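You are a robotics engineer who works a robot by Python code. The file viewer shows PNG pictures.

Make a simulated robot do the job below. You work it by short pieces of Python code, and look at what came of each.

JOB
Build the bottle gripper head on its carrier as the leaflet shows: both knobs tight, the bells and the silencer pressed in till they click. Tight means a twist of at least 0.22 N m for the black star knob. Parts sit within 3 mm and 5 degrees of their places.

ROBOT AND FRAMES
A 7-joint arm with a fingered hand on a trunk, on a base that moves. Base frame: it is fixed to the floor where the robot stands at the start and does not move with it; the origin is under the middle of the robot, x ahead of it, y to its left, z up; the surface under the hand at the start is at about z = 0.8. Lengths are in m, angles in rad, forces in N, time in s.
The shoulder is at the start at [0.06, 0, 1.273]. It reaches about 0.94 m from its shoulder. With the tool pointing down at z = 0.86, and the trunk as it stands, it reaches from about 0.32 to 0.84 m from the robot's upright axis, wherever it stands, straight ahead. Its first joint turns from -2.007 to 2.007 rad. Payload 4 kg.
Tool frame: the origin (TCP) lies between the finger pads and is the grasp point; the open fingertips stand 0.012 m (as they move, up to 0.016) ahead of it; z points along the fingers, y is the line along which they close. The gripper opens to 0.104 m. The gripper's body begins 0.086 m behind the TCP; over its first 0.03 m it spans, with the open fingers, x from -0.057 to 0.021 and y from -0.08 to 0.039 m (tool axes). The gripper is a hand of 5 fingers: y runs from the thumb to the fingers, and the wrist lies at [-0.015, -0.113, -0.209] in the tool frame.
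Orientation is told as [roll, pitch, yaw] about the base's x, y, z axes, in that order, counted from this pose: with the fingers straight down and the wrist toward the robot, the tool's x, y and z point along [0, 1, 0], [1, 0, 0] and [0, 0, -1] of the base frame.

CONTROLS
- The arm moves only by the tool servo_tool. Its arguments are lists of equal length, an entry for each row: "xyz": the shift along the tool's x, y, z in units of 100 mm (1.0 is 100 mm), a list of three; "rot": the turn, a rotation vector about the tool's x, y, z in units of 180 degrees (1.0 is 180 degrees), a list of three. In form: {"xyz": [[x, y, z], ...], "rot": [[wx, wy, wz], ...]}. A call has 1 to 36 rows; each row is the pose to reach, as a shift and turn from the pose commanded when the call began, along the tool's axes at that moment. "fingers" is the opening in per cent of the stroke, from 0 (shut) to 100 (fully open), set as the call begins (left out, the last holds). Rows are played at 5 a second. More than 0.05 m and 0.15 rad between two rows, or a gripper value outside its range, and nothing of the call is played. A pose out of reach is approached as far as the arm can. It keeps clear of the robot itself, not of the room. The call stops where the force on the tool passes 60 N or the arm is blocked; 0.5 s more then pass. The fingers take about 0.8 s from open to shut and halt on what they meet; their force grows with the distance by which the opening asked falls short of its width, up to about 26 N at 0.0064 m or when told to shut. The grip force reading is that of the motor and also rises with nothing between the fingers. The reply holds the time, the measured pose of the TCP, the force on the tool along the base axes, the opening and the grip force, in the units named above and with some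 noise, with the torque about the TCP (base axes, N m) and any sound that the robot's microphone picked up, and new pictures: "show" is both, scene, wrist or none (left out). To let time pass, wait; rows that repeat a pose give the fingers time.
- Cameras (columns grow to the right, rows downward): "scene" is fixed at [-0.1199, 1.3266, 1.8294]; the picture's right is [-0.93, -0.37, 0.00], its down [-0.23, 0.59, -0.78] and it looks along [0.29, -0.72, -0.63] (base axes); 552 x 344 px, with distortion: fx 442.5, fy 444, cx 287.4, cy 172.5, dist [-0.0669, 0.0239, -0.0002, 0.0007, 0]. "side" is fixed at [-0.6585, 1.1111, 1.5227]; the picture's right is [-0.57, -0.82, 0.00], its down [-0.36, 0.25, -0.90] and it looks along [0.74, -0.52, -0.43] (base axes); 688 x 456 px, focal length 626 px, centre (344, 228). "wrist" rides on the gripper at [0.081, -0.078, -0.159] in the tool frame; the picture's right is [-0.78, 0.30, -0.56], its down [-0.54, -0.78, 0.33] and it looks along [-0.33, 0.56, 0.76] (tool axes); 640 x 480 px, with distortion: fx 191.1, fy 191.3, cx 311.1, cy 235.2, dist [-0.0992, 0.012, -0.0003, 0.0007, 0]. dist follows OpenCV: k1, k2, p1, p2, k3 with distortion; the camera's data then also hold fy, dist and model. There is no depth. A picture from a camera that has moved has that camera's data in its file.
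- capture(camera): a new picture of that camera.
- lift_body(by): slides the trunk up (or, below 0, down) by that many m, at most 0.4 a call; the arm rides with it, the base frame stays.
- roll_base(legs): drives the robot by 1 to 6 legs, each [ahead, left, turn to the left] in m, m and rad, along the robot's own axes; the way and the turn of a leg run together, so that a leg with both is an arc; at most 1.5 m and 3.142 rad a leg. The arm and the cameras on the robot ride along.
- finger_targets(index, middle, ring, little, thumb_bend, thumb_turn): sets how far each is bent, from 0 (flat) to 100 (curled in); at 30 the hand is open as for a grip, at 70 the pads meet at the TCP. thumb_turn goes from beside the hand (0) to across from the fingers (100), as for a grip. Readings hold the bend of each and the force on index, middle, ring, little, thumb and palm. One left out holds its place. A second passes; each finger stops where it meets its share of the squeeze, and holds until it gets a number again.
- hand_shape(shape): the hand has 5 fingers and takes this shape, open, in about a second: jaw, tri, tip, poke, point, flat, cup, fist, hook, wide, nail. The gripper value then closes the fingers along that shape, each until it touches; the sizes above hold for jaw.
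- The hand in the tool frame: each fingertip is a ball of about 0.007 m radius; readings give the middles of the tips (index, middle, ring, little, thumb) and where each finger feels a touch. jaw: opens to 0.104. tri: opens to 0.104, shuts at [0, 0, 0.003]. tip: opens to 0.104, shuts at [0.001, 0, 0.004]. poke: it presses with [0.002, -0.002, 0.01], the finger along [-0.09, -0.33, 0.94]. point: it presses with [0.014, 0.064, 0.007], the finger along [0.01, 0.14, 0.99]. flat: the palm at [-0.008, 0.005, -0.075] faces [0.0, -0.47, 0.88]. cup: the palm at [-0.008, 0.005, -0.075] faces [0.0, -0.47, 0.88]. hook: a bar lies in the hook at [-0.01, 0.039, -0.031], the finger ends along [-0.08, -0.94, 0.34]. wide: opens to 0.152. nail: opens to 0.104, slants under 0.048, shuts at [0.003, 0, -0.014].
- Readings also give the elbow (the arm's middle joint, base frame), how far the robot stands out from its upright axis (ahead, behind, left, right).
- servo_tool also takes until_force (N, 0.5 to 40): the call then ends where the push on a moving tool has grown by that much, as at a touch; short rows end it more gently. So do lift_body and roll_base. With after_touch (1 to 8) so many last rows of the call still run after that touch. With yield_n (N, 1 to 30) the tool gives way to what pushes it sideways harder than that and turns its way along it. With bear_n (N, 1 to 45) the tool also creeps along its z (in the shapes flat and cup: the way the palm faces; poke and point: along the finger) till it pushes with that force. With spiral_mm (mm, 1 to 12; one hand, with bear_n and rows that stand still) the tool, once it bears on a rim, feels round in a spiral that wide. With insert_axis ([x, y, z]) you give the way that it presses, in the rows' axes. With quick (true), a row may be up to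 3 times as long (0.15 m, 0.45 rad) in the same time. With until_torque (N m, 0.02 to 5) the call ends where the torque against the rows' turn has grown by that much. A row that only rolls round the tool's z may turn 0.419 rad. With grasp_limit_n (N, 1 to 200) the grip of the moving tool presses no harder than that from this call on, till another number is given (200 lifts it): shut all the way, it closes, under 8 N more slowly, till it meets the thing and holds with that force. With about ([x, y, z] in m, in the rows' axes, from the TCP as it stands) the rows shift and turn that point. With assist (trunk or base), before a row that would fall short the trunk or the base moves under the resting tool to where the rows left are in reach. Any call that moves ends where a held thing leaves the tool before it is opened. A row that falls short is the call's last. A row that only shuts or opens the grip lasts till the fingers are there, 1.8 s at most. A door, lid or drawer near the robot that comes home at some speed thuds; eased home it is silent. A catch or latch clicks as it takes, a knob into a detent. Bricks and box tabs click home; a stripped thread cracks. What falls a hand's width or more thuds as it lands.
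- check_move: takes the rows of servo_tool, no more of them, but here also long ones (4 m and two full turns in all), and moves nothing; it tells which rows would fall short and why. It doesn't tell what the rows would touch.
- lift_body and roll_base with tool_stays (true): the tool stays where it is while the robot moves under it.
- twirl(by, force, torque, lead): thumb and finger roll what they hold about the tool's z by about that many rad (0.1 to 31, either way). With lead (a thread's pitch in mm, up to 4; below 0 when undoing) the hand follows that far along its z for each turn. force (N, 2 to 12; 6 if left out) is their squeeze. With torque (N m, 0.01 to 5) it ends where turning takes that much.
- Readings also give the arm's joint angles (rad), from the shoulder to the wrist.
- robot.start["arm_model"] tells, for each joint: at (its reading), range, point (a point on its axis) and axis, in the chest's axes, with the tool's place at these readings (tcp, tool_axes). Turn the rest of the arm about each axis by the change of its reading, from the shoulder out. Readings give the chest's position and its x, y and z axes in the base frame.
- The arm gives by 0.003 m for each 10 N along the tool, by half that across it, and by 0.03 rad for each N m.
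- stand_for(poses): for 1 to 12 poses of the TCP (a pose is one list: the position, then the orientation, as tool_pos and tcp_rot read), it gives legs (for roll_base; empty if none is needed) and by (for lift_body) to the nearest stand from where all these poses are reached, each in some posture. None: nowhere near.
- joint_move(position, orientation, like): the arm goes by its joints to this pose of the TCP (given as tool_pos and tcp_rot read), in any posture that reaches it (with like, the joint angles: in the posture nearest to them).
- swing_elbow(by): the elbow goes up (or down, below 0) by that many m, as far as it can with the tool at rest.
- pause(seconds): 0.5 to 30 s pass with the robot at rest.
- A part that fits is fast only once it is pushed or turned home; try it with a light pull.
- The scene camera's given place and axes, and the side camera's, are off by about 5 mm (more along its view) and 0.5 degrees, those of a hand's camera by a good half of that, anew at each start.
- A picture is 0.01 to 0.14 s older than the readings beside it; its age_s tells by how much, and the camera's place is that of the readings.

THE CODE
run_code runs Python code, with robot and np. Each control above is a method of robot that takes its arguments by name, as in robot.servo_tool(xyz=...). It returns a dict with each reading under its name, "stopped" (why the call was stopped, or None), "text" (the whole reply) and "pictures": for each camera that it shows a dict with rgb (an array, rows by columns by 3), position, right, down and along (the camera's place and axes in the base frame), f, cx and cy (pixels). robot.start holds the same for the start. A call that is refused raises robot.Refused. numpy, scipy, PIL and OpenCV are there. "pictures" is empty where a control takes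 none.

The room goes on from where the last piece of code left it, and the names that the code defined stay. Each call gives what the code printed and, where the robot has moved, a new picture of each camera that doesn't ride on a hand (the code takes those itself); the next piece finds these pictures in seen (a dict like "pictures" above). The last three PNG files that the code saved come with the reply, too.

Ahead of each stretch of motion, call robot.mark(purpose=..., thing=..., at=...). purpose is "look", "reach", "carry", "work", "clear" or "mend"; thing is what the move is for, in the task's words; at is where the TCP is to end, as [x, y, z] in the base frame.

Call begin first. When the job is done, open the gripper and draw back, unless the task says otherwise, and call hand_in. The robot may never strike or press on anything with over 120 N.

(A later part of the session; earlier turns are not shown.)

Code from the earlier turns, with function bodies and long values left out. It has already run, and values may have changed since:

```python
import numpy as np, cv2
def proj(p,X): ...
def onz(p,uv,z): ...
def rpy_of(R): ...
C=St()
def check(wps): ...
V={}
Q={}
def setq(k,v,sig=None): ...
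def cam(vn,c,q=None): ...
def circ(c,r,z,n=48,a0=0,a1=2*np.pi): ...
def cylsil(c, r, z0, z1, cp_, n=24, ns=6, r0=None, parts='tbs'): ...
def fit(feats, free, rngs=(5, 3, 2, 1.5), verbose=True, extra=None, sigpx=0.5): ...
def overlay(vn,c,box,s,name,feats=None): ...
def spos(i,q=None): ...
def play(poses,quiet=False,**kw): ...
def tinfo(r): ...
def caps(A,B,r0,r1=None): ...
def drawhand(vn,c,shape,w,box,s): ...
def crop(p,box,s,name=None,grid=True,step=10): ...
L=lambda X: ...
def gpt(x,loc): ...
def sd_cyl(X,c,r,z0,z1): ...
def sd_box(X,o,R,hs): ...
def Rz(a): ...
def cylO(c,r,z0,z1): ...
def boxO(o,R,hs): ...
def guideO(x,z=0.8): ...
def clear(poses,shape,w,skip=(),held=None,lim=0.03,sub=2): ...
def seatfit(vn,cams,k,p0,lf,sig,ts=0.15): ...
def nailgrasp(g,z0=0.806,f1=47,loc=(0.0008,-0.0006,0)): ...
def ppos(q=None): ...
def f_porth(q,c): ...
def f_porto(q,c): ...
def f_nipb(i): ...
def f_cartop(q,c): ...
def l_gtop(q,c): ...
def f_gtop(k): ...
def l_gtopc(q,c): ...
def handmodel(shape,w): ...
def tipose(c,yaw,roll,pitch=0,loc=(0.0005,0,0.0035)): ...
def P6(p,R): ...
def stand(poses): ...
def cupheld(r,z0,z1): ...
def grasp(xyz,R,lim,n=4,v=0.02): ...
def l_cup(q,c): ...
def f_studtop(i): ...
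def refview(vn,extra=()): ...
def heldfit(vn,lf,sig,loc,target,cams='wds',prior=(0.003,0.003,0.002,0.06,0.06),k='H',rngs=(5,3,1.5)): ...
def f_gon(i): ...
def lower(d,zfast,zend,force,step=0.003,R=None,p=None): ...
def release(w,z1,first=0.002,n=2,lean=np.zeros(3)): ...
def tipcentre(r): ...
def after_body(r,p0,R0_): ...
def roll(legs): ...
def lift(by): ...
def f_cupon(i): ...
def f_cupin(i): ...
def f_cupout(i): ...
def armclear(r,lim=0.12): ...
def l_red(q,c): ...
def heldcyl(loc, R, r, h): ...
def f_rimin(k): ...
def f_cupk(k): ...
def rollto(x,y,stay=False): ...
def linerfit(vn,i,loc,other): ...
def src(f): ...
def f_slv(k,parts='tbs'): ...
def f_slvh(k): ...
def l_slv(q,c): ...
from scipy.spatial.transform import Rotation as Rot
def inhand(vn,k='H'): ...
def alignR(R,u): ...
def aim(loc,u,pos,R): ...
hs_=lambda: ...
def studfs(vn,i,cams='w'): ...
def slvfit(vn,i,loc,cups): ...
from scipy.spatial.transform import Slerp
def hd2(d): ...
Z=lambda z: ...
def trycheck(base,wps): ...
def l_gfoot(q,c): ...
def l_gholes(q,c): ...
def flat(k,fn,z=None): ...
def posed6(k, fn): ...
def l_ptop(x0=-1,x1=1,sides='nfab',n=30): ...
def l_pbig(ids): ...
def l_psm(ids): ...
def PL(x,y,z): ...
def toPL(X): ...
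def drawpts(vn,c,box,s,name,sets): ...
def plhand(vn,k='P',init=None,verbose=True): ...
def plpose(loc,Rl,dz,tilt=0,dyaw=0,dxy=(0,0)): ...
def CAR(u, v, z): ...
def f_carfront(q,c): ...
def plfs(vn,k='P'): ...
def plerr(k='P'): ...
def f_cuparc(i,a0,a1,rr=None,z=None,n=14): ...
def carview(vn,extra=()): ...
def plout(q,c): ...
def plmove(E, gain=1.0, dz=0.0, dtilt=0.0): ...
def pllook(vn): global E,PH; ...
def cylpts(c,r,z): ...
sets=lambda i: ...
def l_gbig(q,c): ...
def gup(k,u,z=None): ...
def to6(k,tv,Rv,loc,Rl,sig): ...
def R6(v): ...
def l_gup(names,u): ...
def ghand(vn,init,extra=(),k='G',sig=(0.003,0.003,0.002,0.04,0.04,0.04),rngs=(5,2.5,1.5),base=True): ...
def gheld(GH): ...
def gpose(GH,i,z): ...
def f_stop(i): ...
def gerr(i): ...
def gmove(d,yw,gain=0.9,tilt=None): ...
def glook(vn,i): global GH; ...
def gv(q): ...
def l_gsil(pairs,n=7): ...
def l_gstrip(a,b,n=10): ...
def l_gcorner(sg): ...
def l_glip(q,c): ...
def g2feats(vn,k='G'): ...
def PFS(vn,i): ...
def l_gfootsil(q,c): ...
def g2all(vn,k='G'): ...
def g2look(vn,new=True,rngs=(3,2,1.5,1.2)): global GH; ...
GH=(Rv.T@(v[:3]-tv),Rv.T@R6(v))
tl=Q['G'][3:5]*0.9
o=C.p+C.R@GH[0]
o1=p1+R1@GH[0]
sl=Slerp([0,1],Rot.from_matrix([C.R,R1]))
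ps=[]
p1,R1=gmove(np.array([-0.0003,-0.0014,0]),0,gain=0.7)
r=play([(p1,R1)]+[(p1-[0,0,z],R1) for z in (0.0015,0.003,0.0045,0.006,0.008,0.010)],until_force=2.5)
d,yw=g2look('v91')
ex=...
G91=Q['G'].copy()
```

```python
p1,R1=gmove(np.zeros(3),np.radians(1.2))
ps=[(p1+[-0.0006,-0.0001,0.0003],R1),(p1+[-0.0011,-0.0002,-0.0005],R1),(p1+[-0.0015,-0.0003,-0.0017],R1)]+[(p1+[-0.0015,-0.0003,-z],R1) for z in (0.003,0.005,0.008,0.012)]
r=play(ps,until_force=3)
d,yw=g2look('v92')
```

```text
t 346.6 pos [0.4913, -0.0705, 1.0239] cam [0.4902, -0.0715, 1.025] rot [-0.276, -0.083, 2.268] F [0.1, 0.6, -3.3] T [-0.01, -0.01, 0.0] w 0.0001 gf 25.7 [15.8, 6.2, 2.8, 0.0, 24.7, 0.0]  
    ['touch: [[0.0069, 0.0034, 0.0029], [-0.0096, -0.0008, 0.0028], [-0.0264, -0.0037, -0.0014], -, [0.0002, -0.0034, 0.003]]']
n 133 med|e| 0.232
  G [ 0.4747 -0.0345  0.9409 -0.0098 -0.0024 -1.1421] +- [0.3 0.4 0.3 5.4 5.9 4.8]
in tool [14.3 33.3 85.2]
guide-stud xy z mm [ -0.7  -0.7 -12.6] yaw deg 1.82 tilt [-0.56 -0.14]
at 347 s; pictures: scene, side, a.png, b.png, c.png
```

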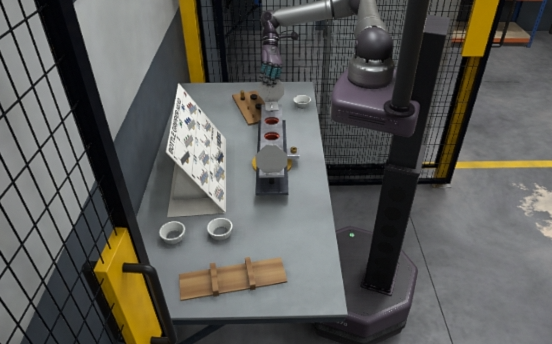

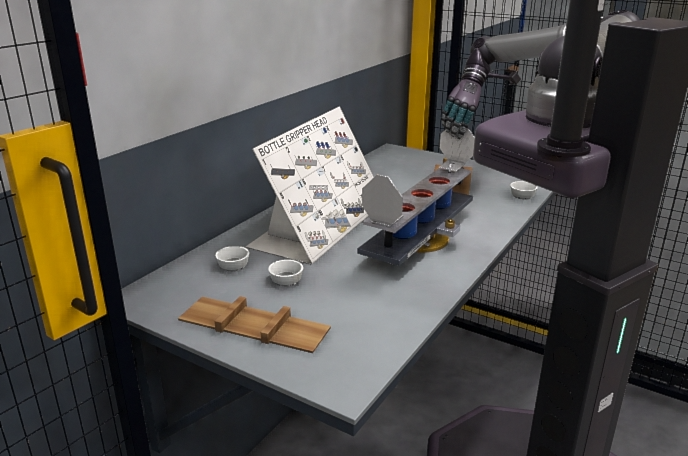

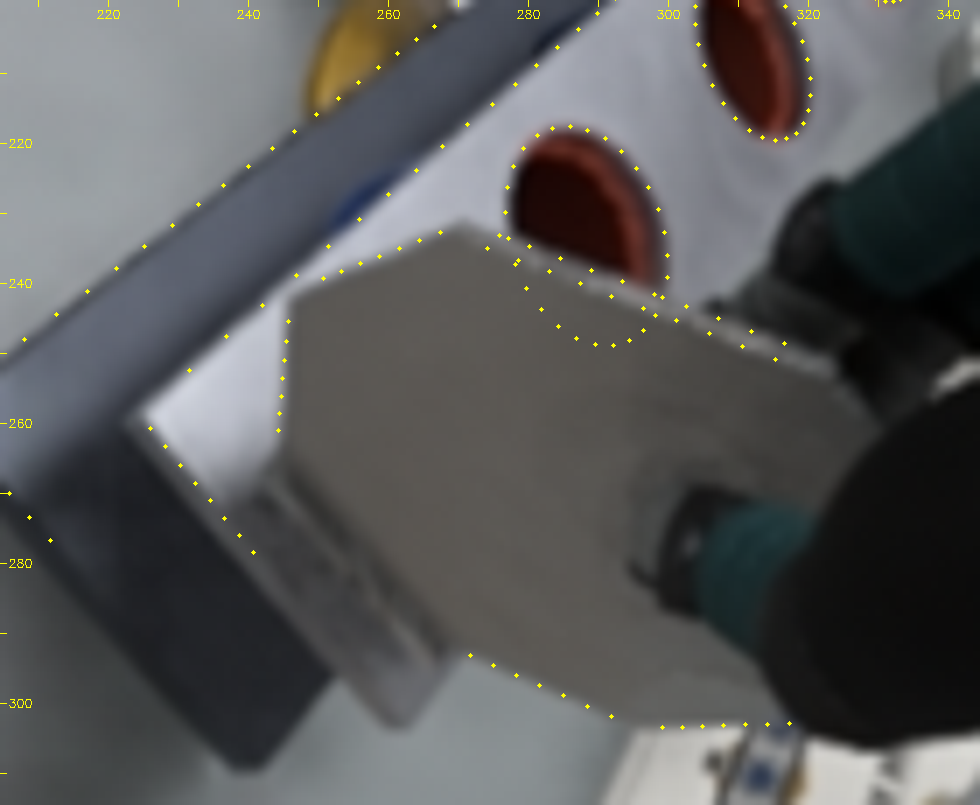

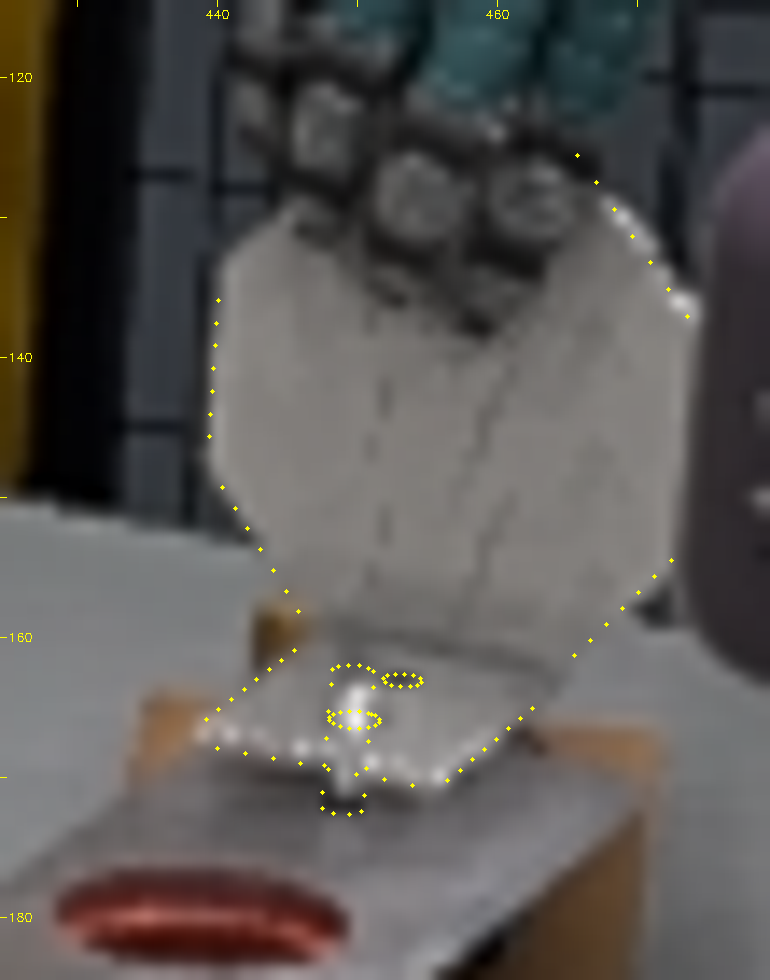

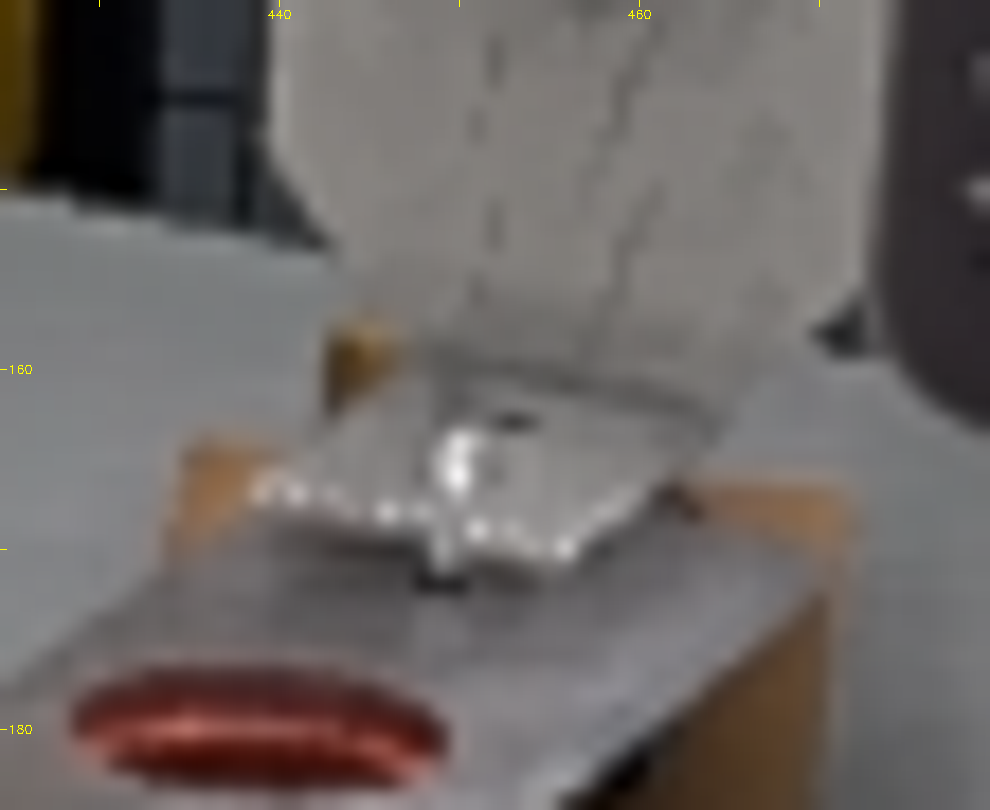

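```python
p1,R1=gmove(d,yw*0.85,gain=0.3)
r=play([(p1-[0,0,z],R1) for z in (0.002,0.005,0.007,0.009,0.011,0.013,0.015,0.0165,0.018,0.0195)],until_force=5)
d,yw=g2look('v93'); print('foot over plate mm',1000*(Q['G'][2]-Q['P'][2]))
```

```text
t 349.1 pos [0.4897, -0.0721, 1.0103] cam [0.4907, -0.0719, 1.0104] rot [-0.275, -0.083, 2.241] F [1.0, 1.0, -2.3] T [0.02, 0.01, -0.02] w 0.0001 gf 26.1 [18.1, 6.1, 3.4, 0.0, 27.3, 0.0] STOP: stopped in row 10: the force on the tool changed by as much as was asked; the commanded pose now lies on the row's line, as far along as the tool got
    ['touch: [[0.0063, 0.0032, 0.0031], [-0.0104, -0.0013, 0.0025], [-0.0266, -0.0051, -0.0009], -, [-0.0007, -0.0014, 0.0027]]']
n 136 med|e| 0.25
  G [ 0.4741 -0.0341  0.9285  0.0022  0.0106 -1.1669] +- [0.3 0.4 0.3 5.7 6.4 4.9]
in tool [13.6 34.1 84.1]
guide-stud xy z mm [ -1.3  -0.3 -25. ] yaw deg 0.4 tilt [0.13 0.61]
foot over plate mm 2.7219476148389044
at 349 s; pictures: scene, side, a.png, b.png, c.png
```

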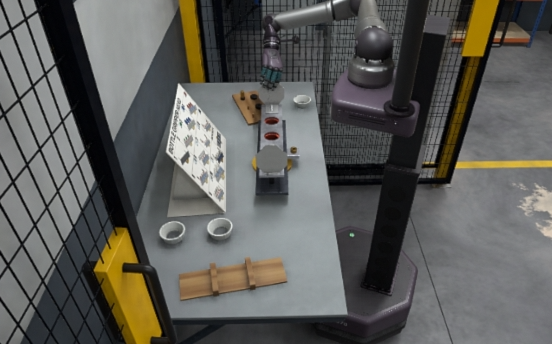

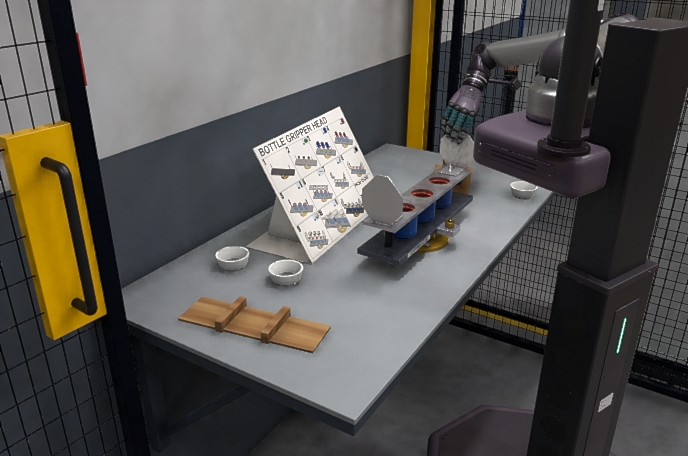

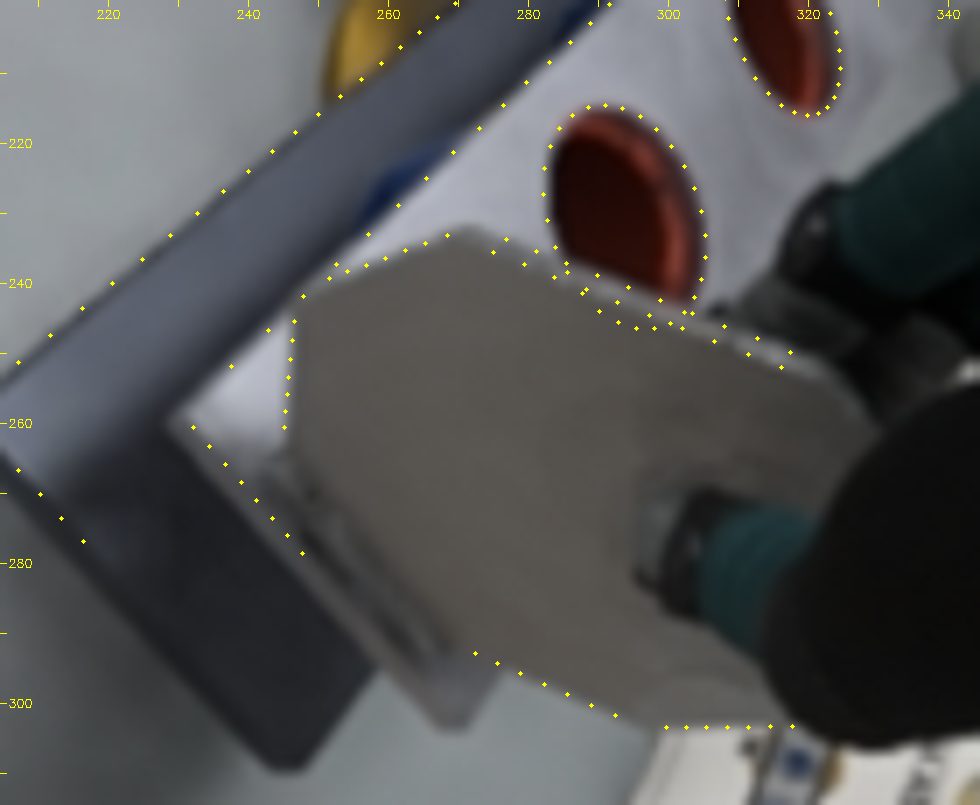

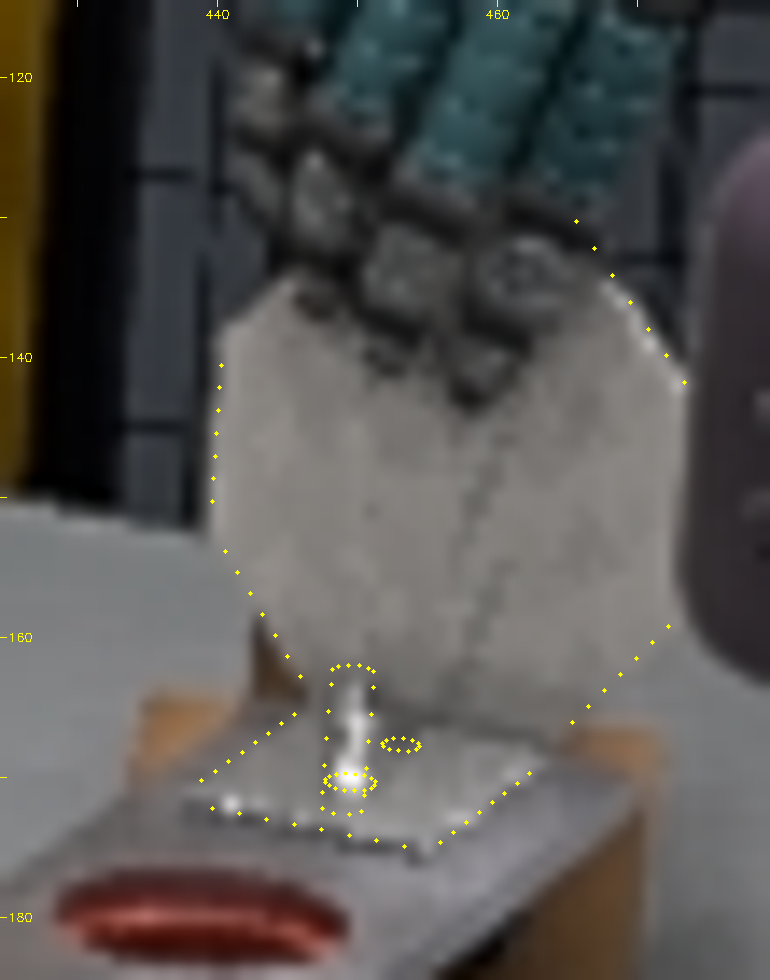

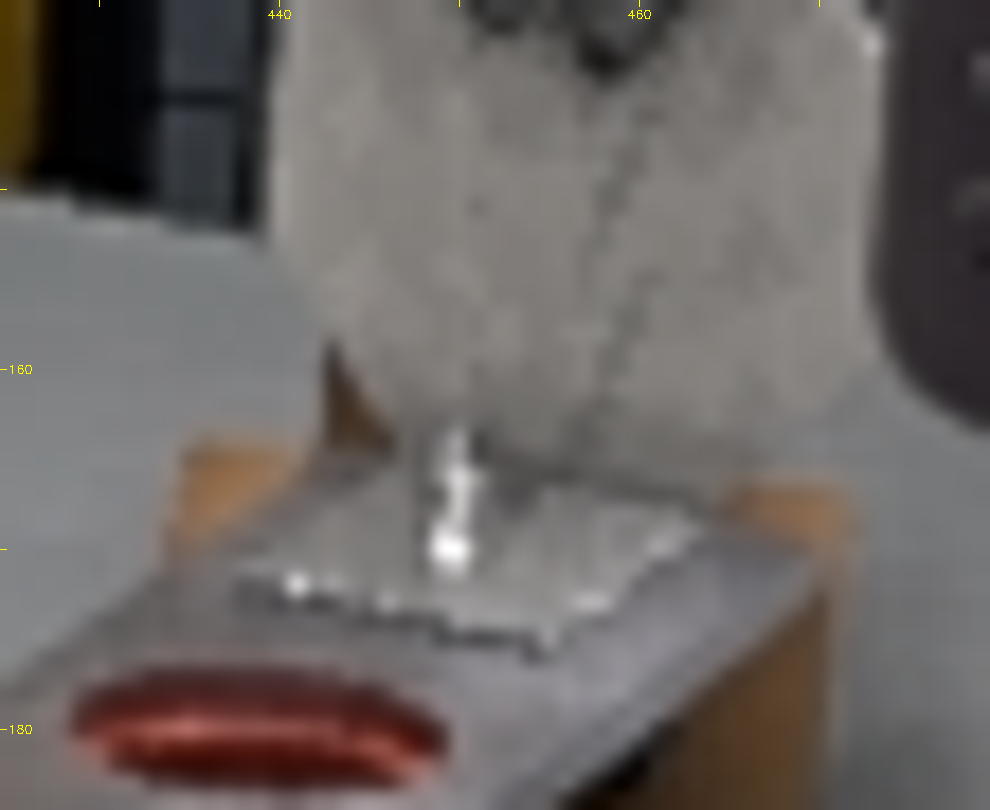

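```python
p1=C.p+[0.0005,0.0002,0]
r=play([(p1-[0,0,z],C.R) for z in (0.0012,0.0024,0.0036,0.0036,0.0036)]); tinfo(r)
d,yw=g2look('v94'); print('foot over plate mm',1000*(Q['G'][2]-Q['P'][2]))
```

```text
t 350.2 pos [0.4915, -0.0724, 1.0086] cam [0.4908, -0.072, 1.0092] rot [-0.277, -0.083, 2.243] F [-0.6, -0.6, 6.1] T [0.0, -0.02, 0.05] w 0.0001 gf 25.4 [18.0, 5.6, 4.0, 0.0, 27.6, 0.0]  
    ['mean force: [-0.27, -0.27, 5.65]', 'touch: [[0.0053, 0.0031, 0.0026], [-0.0097, -0.0009, 0.0033], [-0.0267, -0.0051, -0.0008], -, [-0.0017, -0.0018, 0.003]]']
  tip 0 [0.0055, 0.0051, 0.0041] touch-centre [-0.2 -2.  -1.5] 18.0
  tip 1 [-0.0111, 0.0031, 0.0039] touch-centre [ 1.4 -4.  -0.6] 5.6
  tip 4 [0.0001, -0.0062, 0.0019] touch-centre [-1.8  4.4  1.1] 27.6
n 140 med|e| 0.272
  G [ 0.4742 -0.0341  0.9282  0.0024  0.0233 -1.1644] +- [0.3 0.4 0.3 5.3 6.2 5. ]
in tool [14.4 34.8 82.9]
guide-stud xy z mm [ -1.2  -0.2 -25.3] yaw deg 0.54 tilt [0.14 1.33]
foot over plate mm 2.4905694659850264
at 350 s; pictures: scene, side, a.png, b.png, c.png
```

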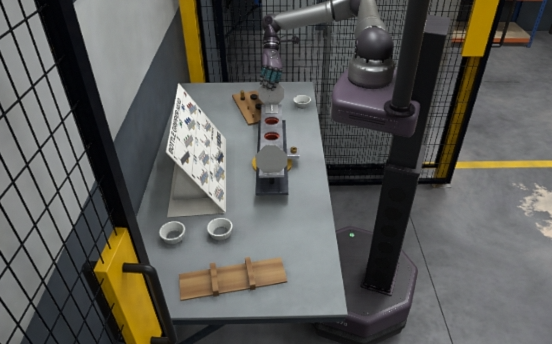

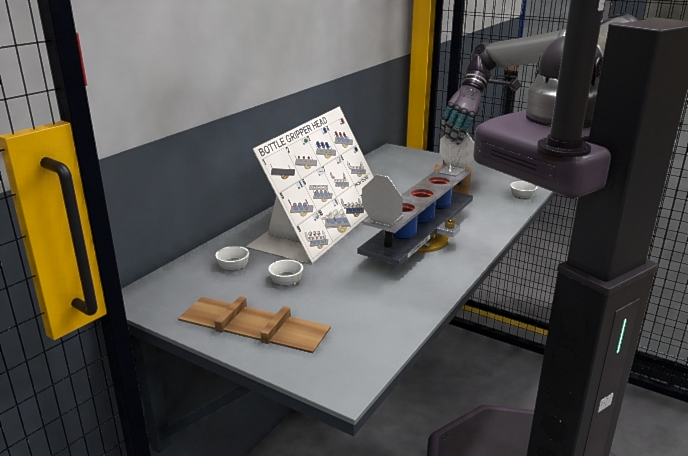

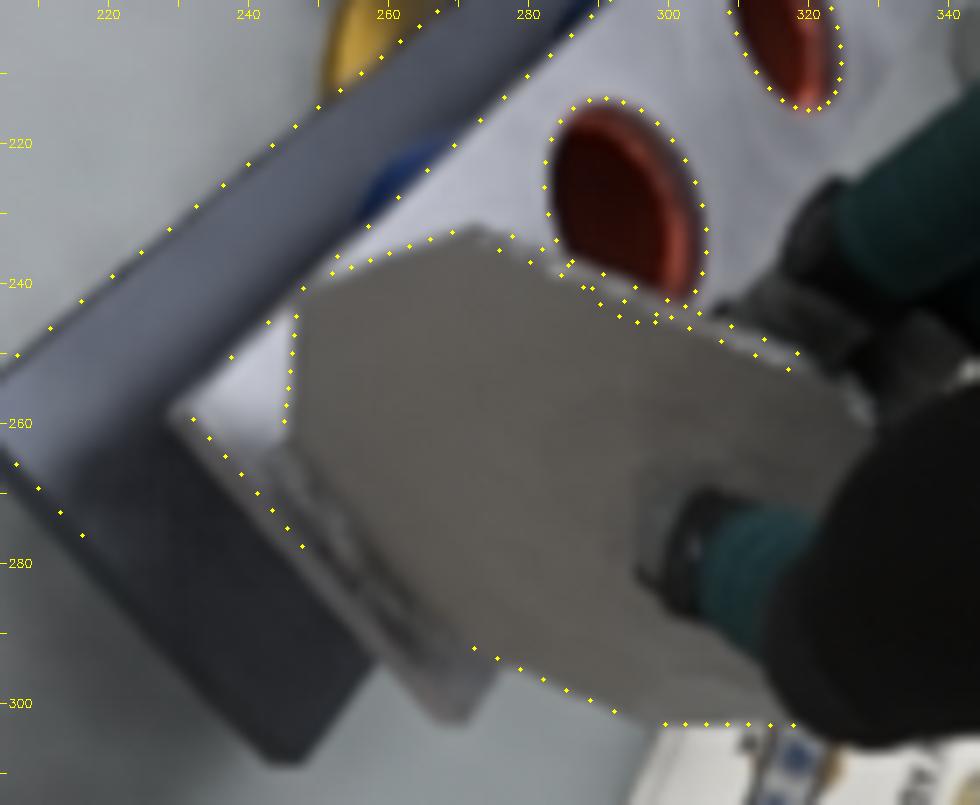

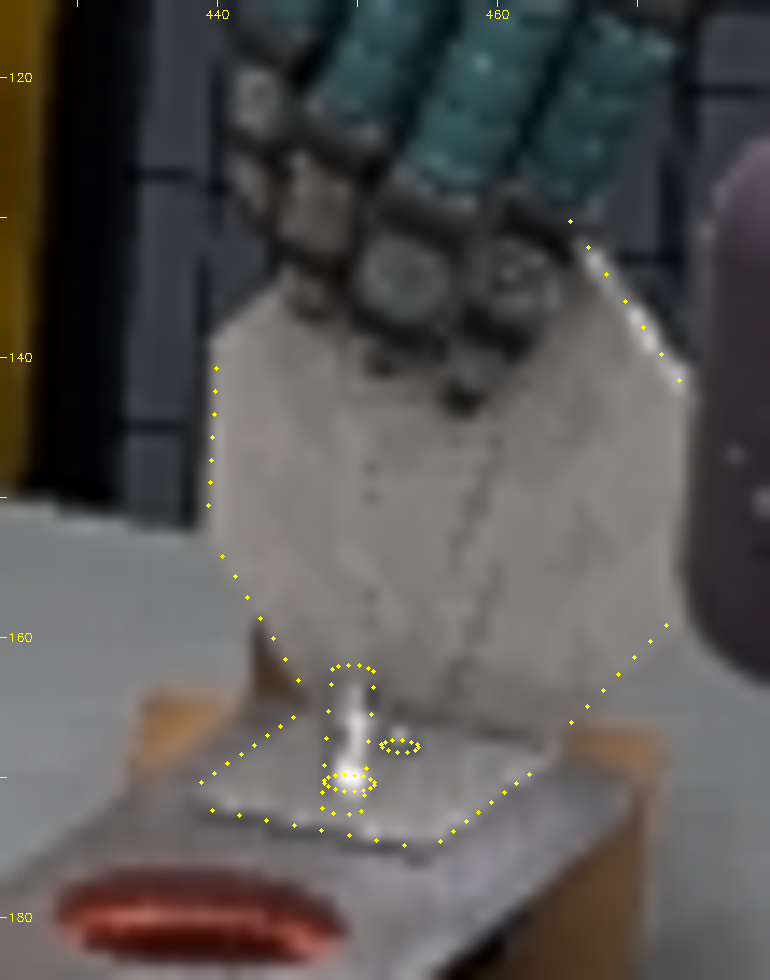

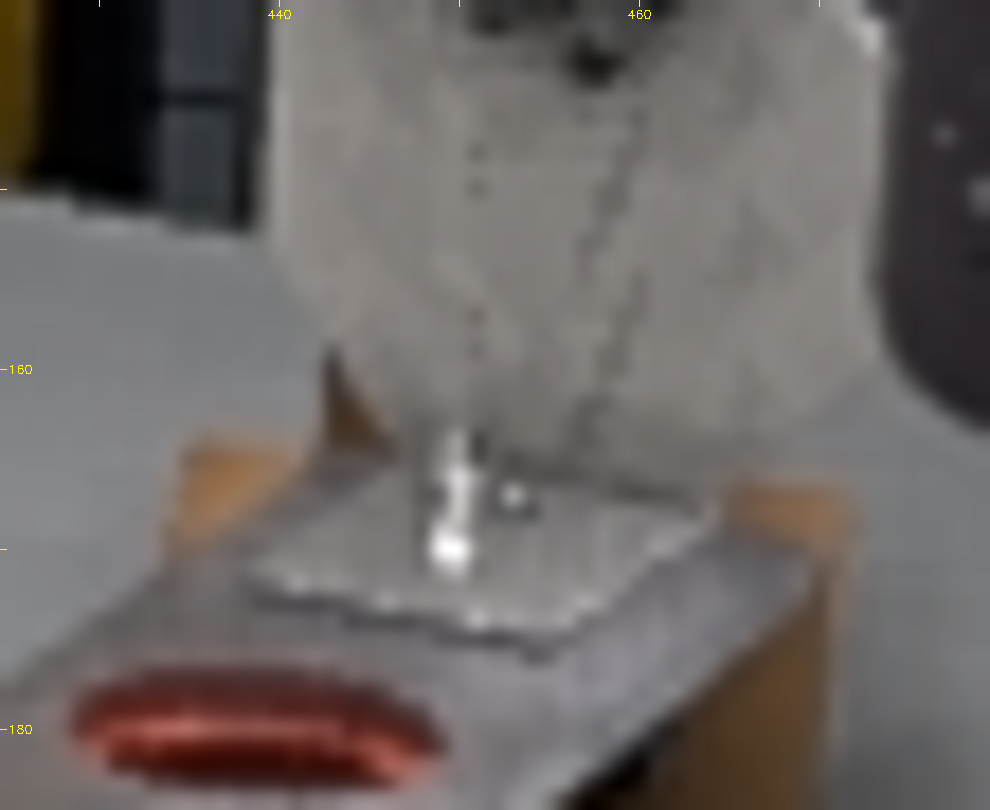

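```python
def enh(vn,c,box,s,name,lo=0,hi=140):
    a=V[vn][c]['rgb'][box[1]:box[3],box[0]:box[2]].astype(float); a=np.clip((a-lo)/(hi-lo)*255,0,255).astype(np.uint8)
    p=dict(cam(vn,c)); im=p['rgb'].copy(); im[box[1]:box[3],box[0]:box[2]]=a; p['rgb']=im; crop(p,box,s,name)
enh('v56','w',(250,295,300,345),18,'a.png',0,90)
enh('v89','w',(110,360,200,480),9,'b.png',0,110)
enh('v32','w',(285,135,350,180),16,'c.png',0,90)
```

```text
at 350 s; pictures: a.png, b.png, c.png
```

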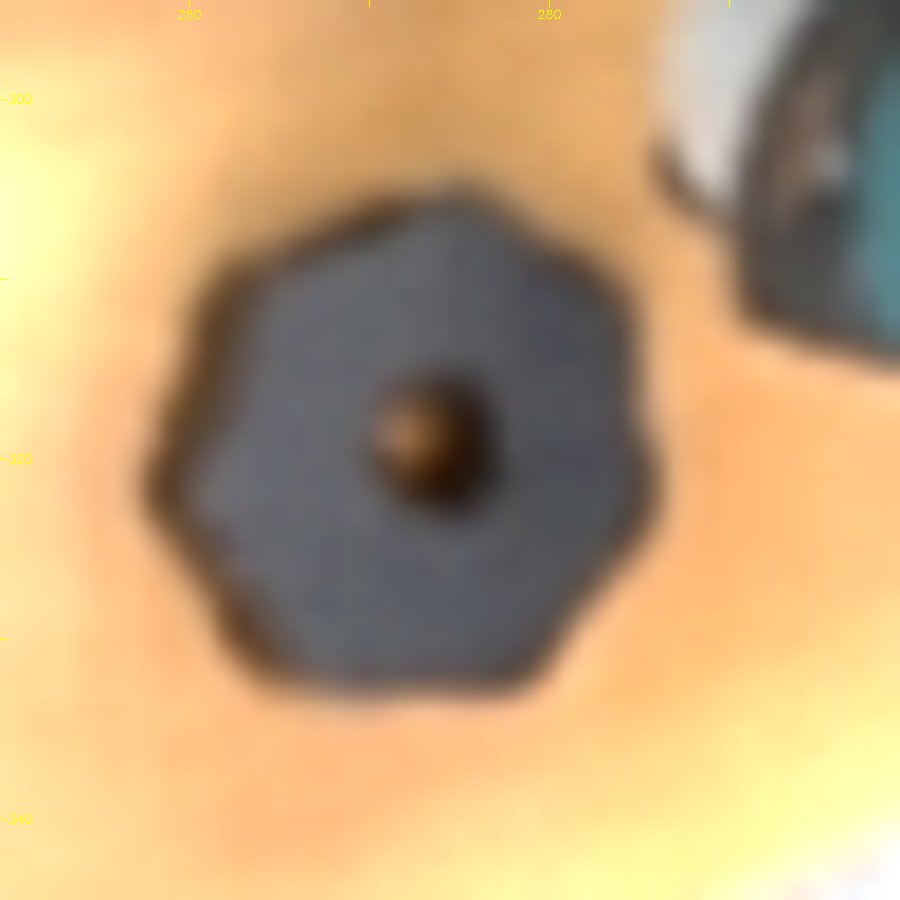

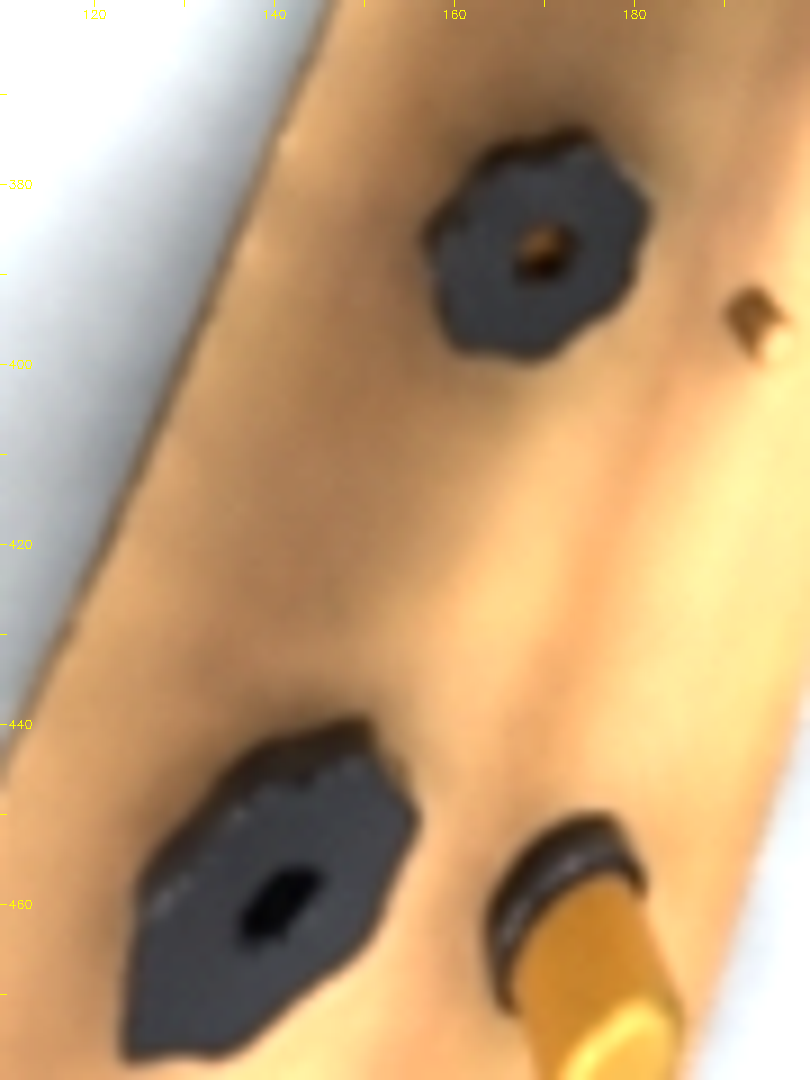

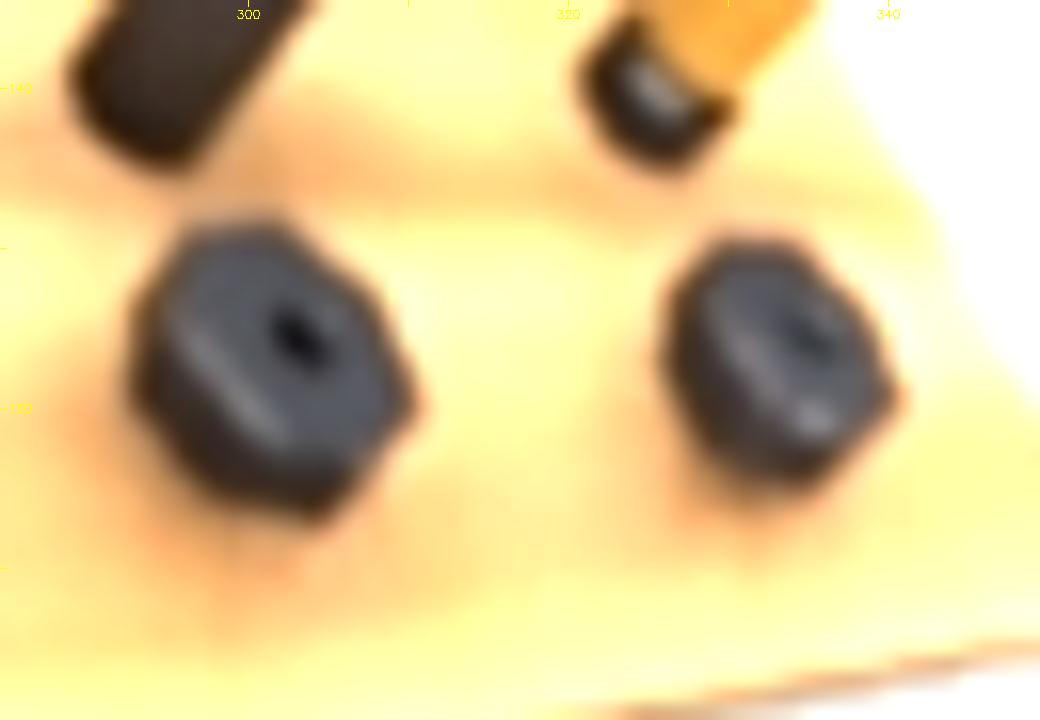

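```python
setq('kd',[0.0155,0.0008,0.012,0.004],[0.003,0.001,0.005,0.002])  # mean r, lobe, star thickness, hole r
def l_knob(q,c,n=42):
    r0,a,th,rh=q['kd']; t=np.arange(n)*2*np.pi/n; rr=r0+a*np.cos(7*t)
    N=np.c_[np.cos(t),np.sin(t),np.zeros(n)]; z=np.where(N[:,:2]@c[:2]>r0,-th,0)
    return np.c_[rr*np.cos(t),rr*np.sin(t),z],N
def l_khole(q,c): return circ([0,0],q['kd'][3],0,12)
def lobe0(vn,uv,ctr):
    X=onz(cam(vn,'w'),np.array([uv],float),0.826).ravel(); return np.arctan2(X[1]-ctr[1],X[0]-ctr[0])
cA=onz(cam('v56','w'),np.array([[273.6,319.0]]),0.826).ravel(); cB=onz(cam('v89','w'),np.array([[140.5,460.5]]),0.826).ravel(); print(cA,cB)
setq('KA',[cA[0],cA[1],0.826,0,0,lobe0('v56',(275,304.5),cA)],[0.005,0.005,0.005,1e-4,1e-4,0.3])
setq('KB',[cB[0],cB[1],0.826,0,0,lobe0('v89',(156,451),cB)],[0.005,0.005,0.005,1e-4,1e-4,0.3])
fs=[(vn,'w',posed6('KA',f),'k') for vn in ('v56','v89','v32') for f in (l_knob,l_khole)]+[(vn,'w',posed6('KB',f),'k') for vn in ('v89','v32','v36') for f in (l_knob,l_khole)]
fit(fs,['KA','KB','kd','v_v32','v_v36','v_v56'],rngs=(4,2.5,1.5,1.2))
overlay('v56','w',(250,295,300,345),18,'a.png'); overlay('v32','w',(285,135,350,180),16,'b.png'); overlay('v36','w',(310,420,380,480),14,'c.png')
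```

```text
[ 0.60953534 -0.20593936  0.826     ] [ 0.66902893 -0.27101614  0.826     ]
n 268 med|e| 0.181
  KA [ 0.6106 -0.2035  0.8287  0.      0.      0.3739] +- [4.00e-01 1.00e-01 7.00e-01 1.00e-01 1.00e-01 1.61e+02]
  KB [ 0.6678 -0.2704  0.8268 -0.     -0.      1.1829] +- [4.000e-01 2.000e-01 6.000e-01 1.000e-01 1.000e-01 2.996e+02]
  kd [0.0159 0.0006 0.011  0.0042] +- [0.1 0.1 0.3 0.1]
  v_v32 [-0.0014 -0.002  -0.0012  0.0017 -0.0012 -0.0007] +- [0.4 0.5 0.6 1.1 1.2 1.4]
  v_v36 [ 0.0005  0.0004  0.0001  0.0007  0.0003 -0.    ] +- [0.4 0.6 0.6 1.4 1.4 1.3]
  v_v56 [-0.0009 -0.002   0.0001  0.002   0.0001  0.0008] +- [0.4 0.4 0.5 1.3 1.3 1.5]
at 350 s; pictures: a.png, b.png, c.png
```

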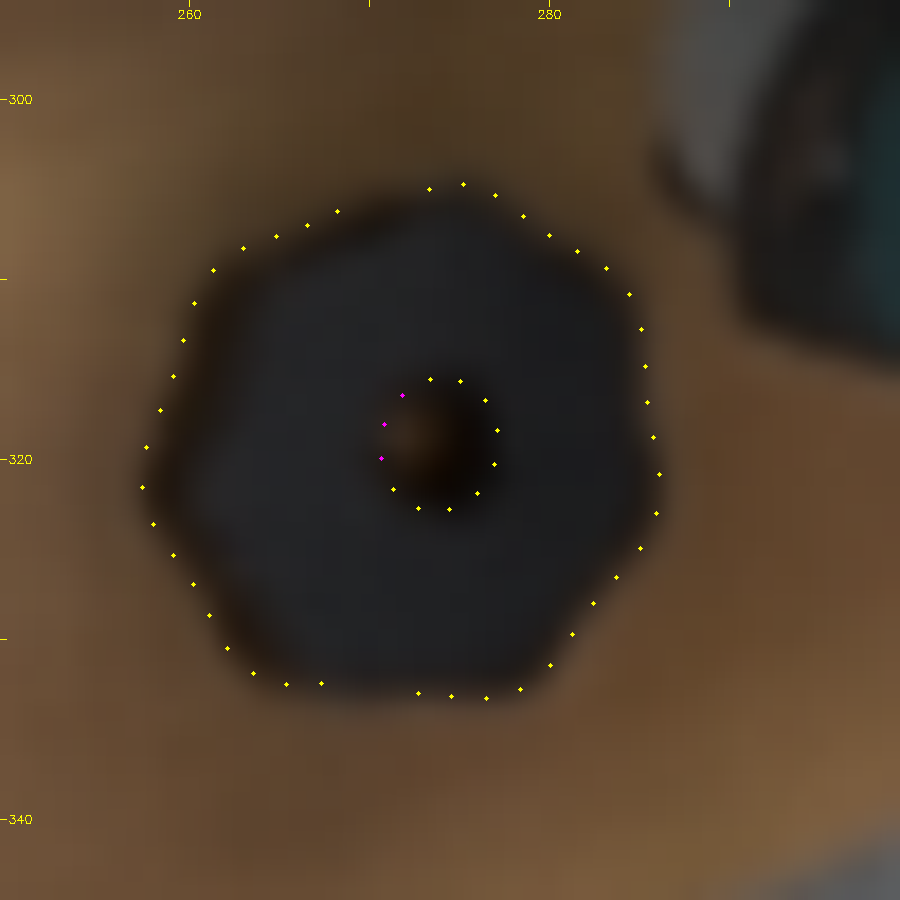

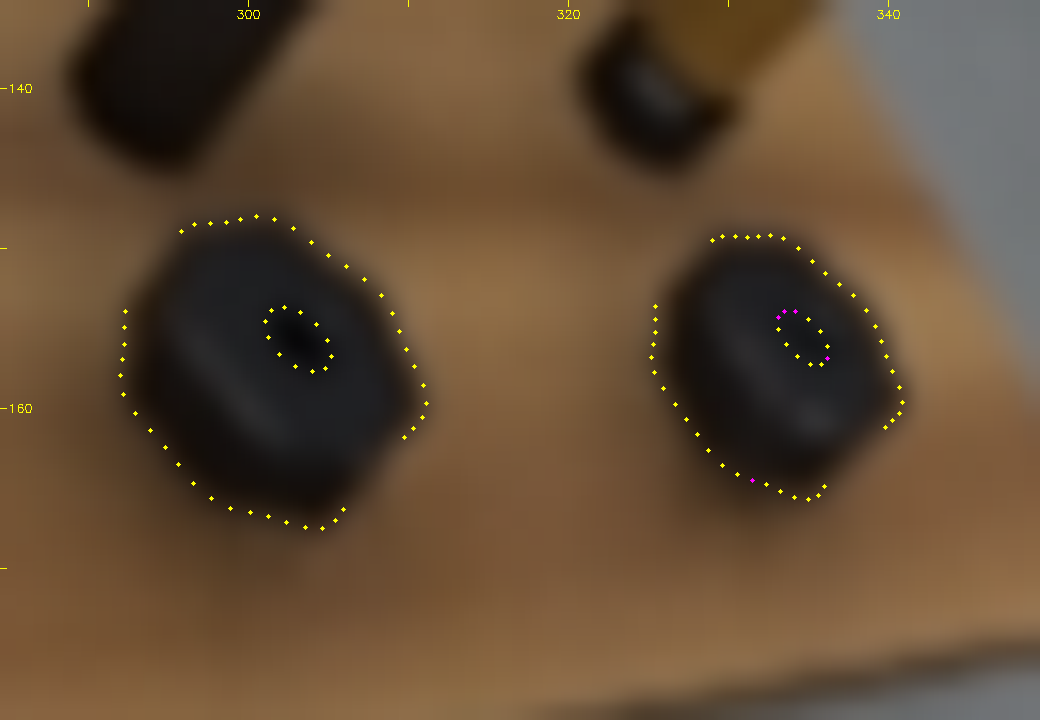

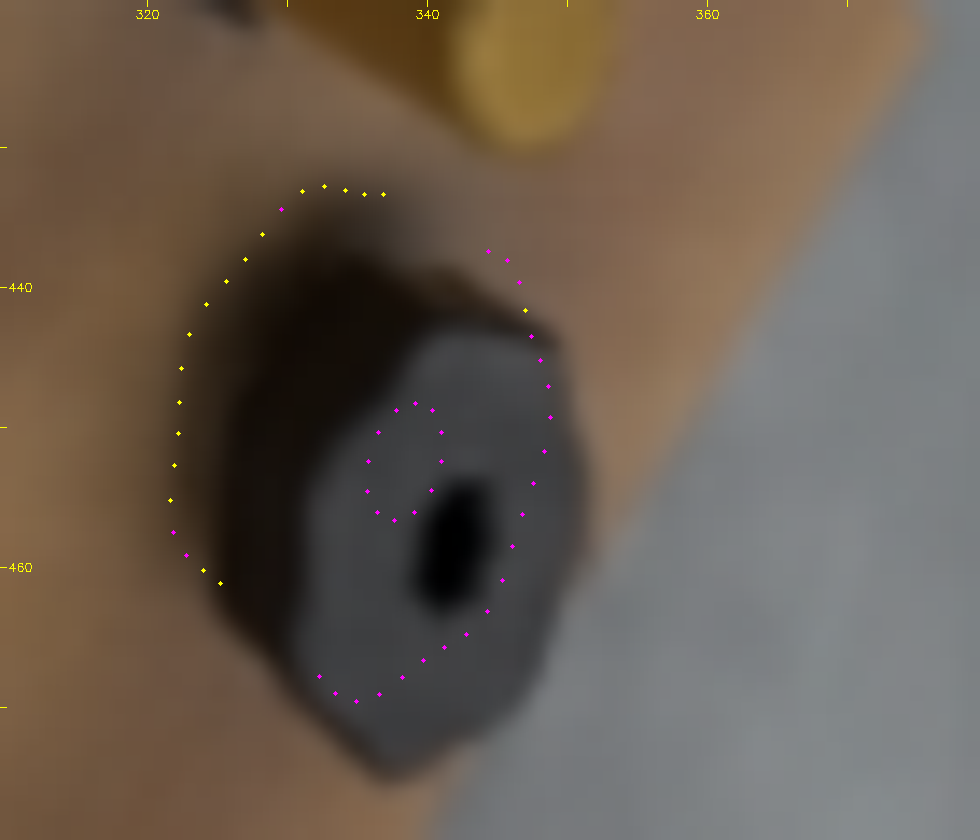

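```python
res=[]
for vn in V:
    if not vn.startswith('v') or 'w' not in V[vn]: continue
    p=cam(vn,'w')
    for i in (1,2):
        X=np.array([np.r_[spos(i)[:2],0.9535],np.r_[spos(i)[:2],0.931]]); 
        if ((X-p['position'])@p['along']).min()<0.02: continue
        uv=proj(p,X)
        if (uv>0).all() and (uv[:,0]<640).all() and (uv[:,1]<480).all(): res.append((round(np.linalg.norm(uv[0]-uv[1]),1),vn,i,uv.round().tolist()))
res.sort(reverse=True); print(res[:8])
for k,(L_,vn,i,uv) in enumerate(res[:3]):
    uv=np.array(uv); x0,y0=(uv.min(0)-25).astype(int); x1,y1=(uv.max(0)+25).astype(int)
    crop(cam(vn,'w'),(max(x0,0),max(y0,0),x1,y1),9,'abc'[k]+'.png')
```

```text
[(np.float64(70.6), 'v15', 1, [[564.0, 434.0], [496.0, 413.0]]), (np.float64(56.1), 'v8', 1, [[228.0, 23.0], [215.0, 77.0]]), (np.float64(54.6), 'v14', 1, [[528.0, 424.0], [475.0, 410.0]]), (np.float64(50.3), 'v27', 1, [[151.0, 0.0], [154.0, 51.0]]), (np.float64(38.9), 'v32', 2, [[135.0, 26.0], [140.0, 64.0]]), (np.float64(37.1), 'v26', 1, [[158.0, 43.0], [158.0, 80.0]]), (np.float64(31.3), 'v13', 1, [[365.0, 142.0], [340.0, 161.0]]), (np.float64(30.6), 'v19', 2, [[457.0, 290.0], [427.0, 294.0]])]
at 350 s; pictures: a.png, b.png, c.png
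```

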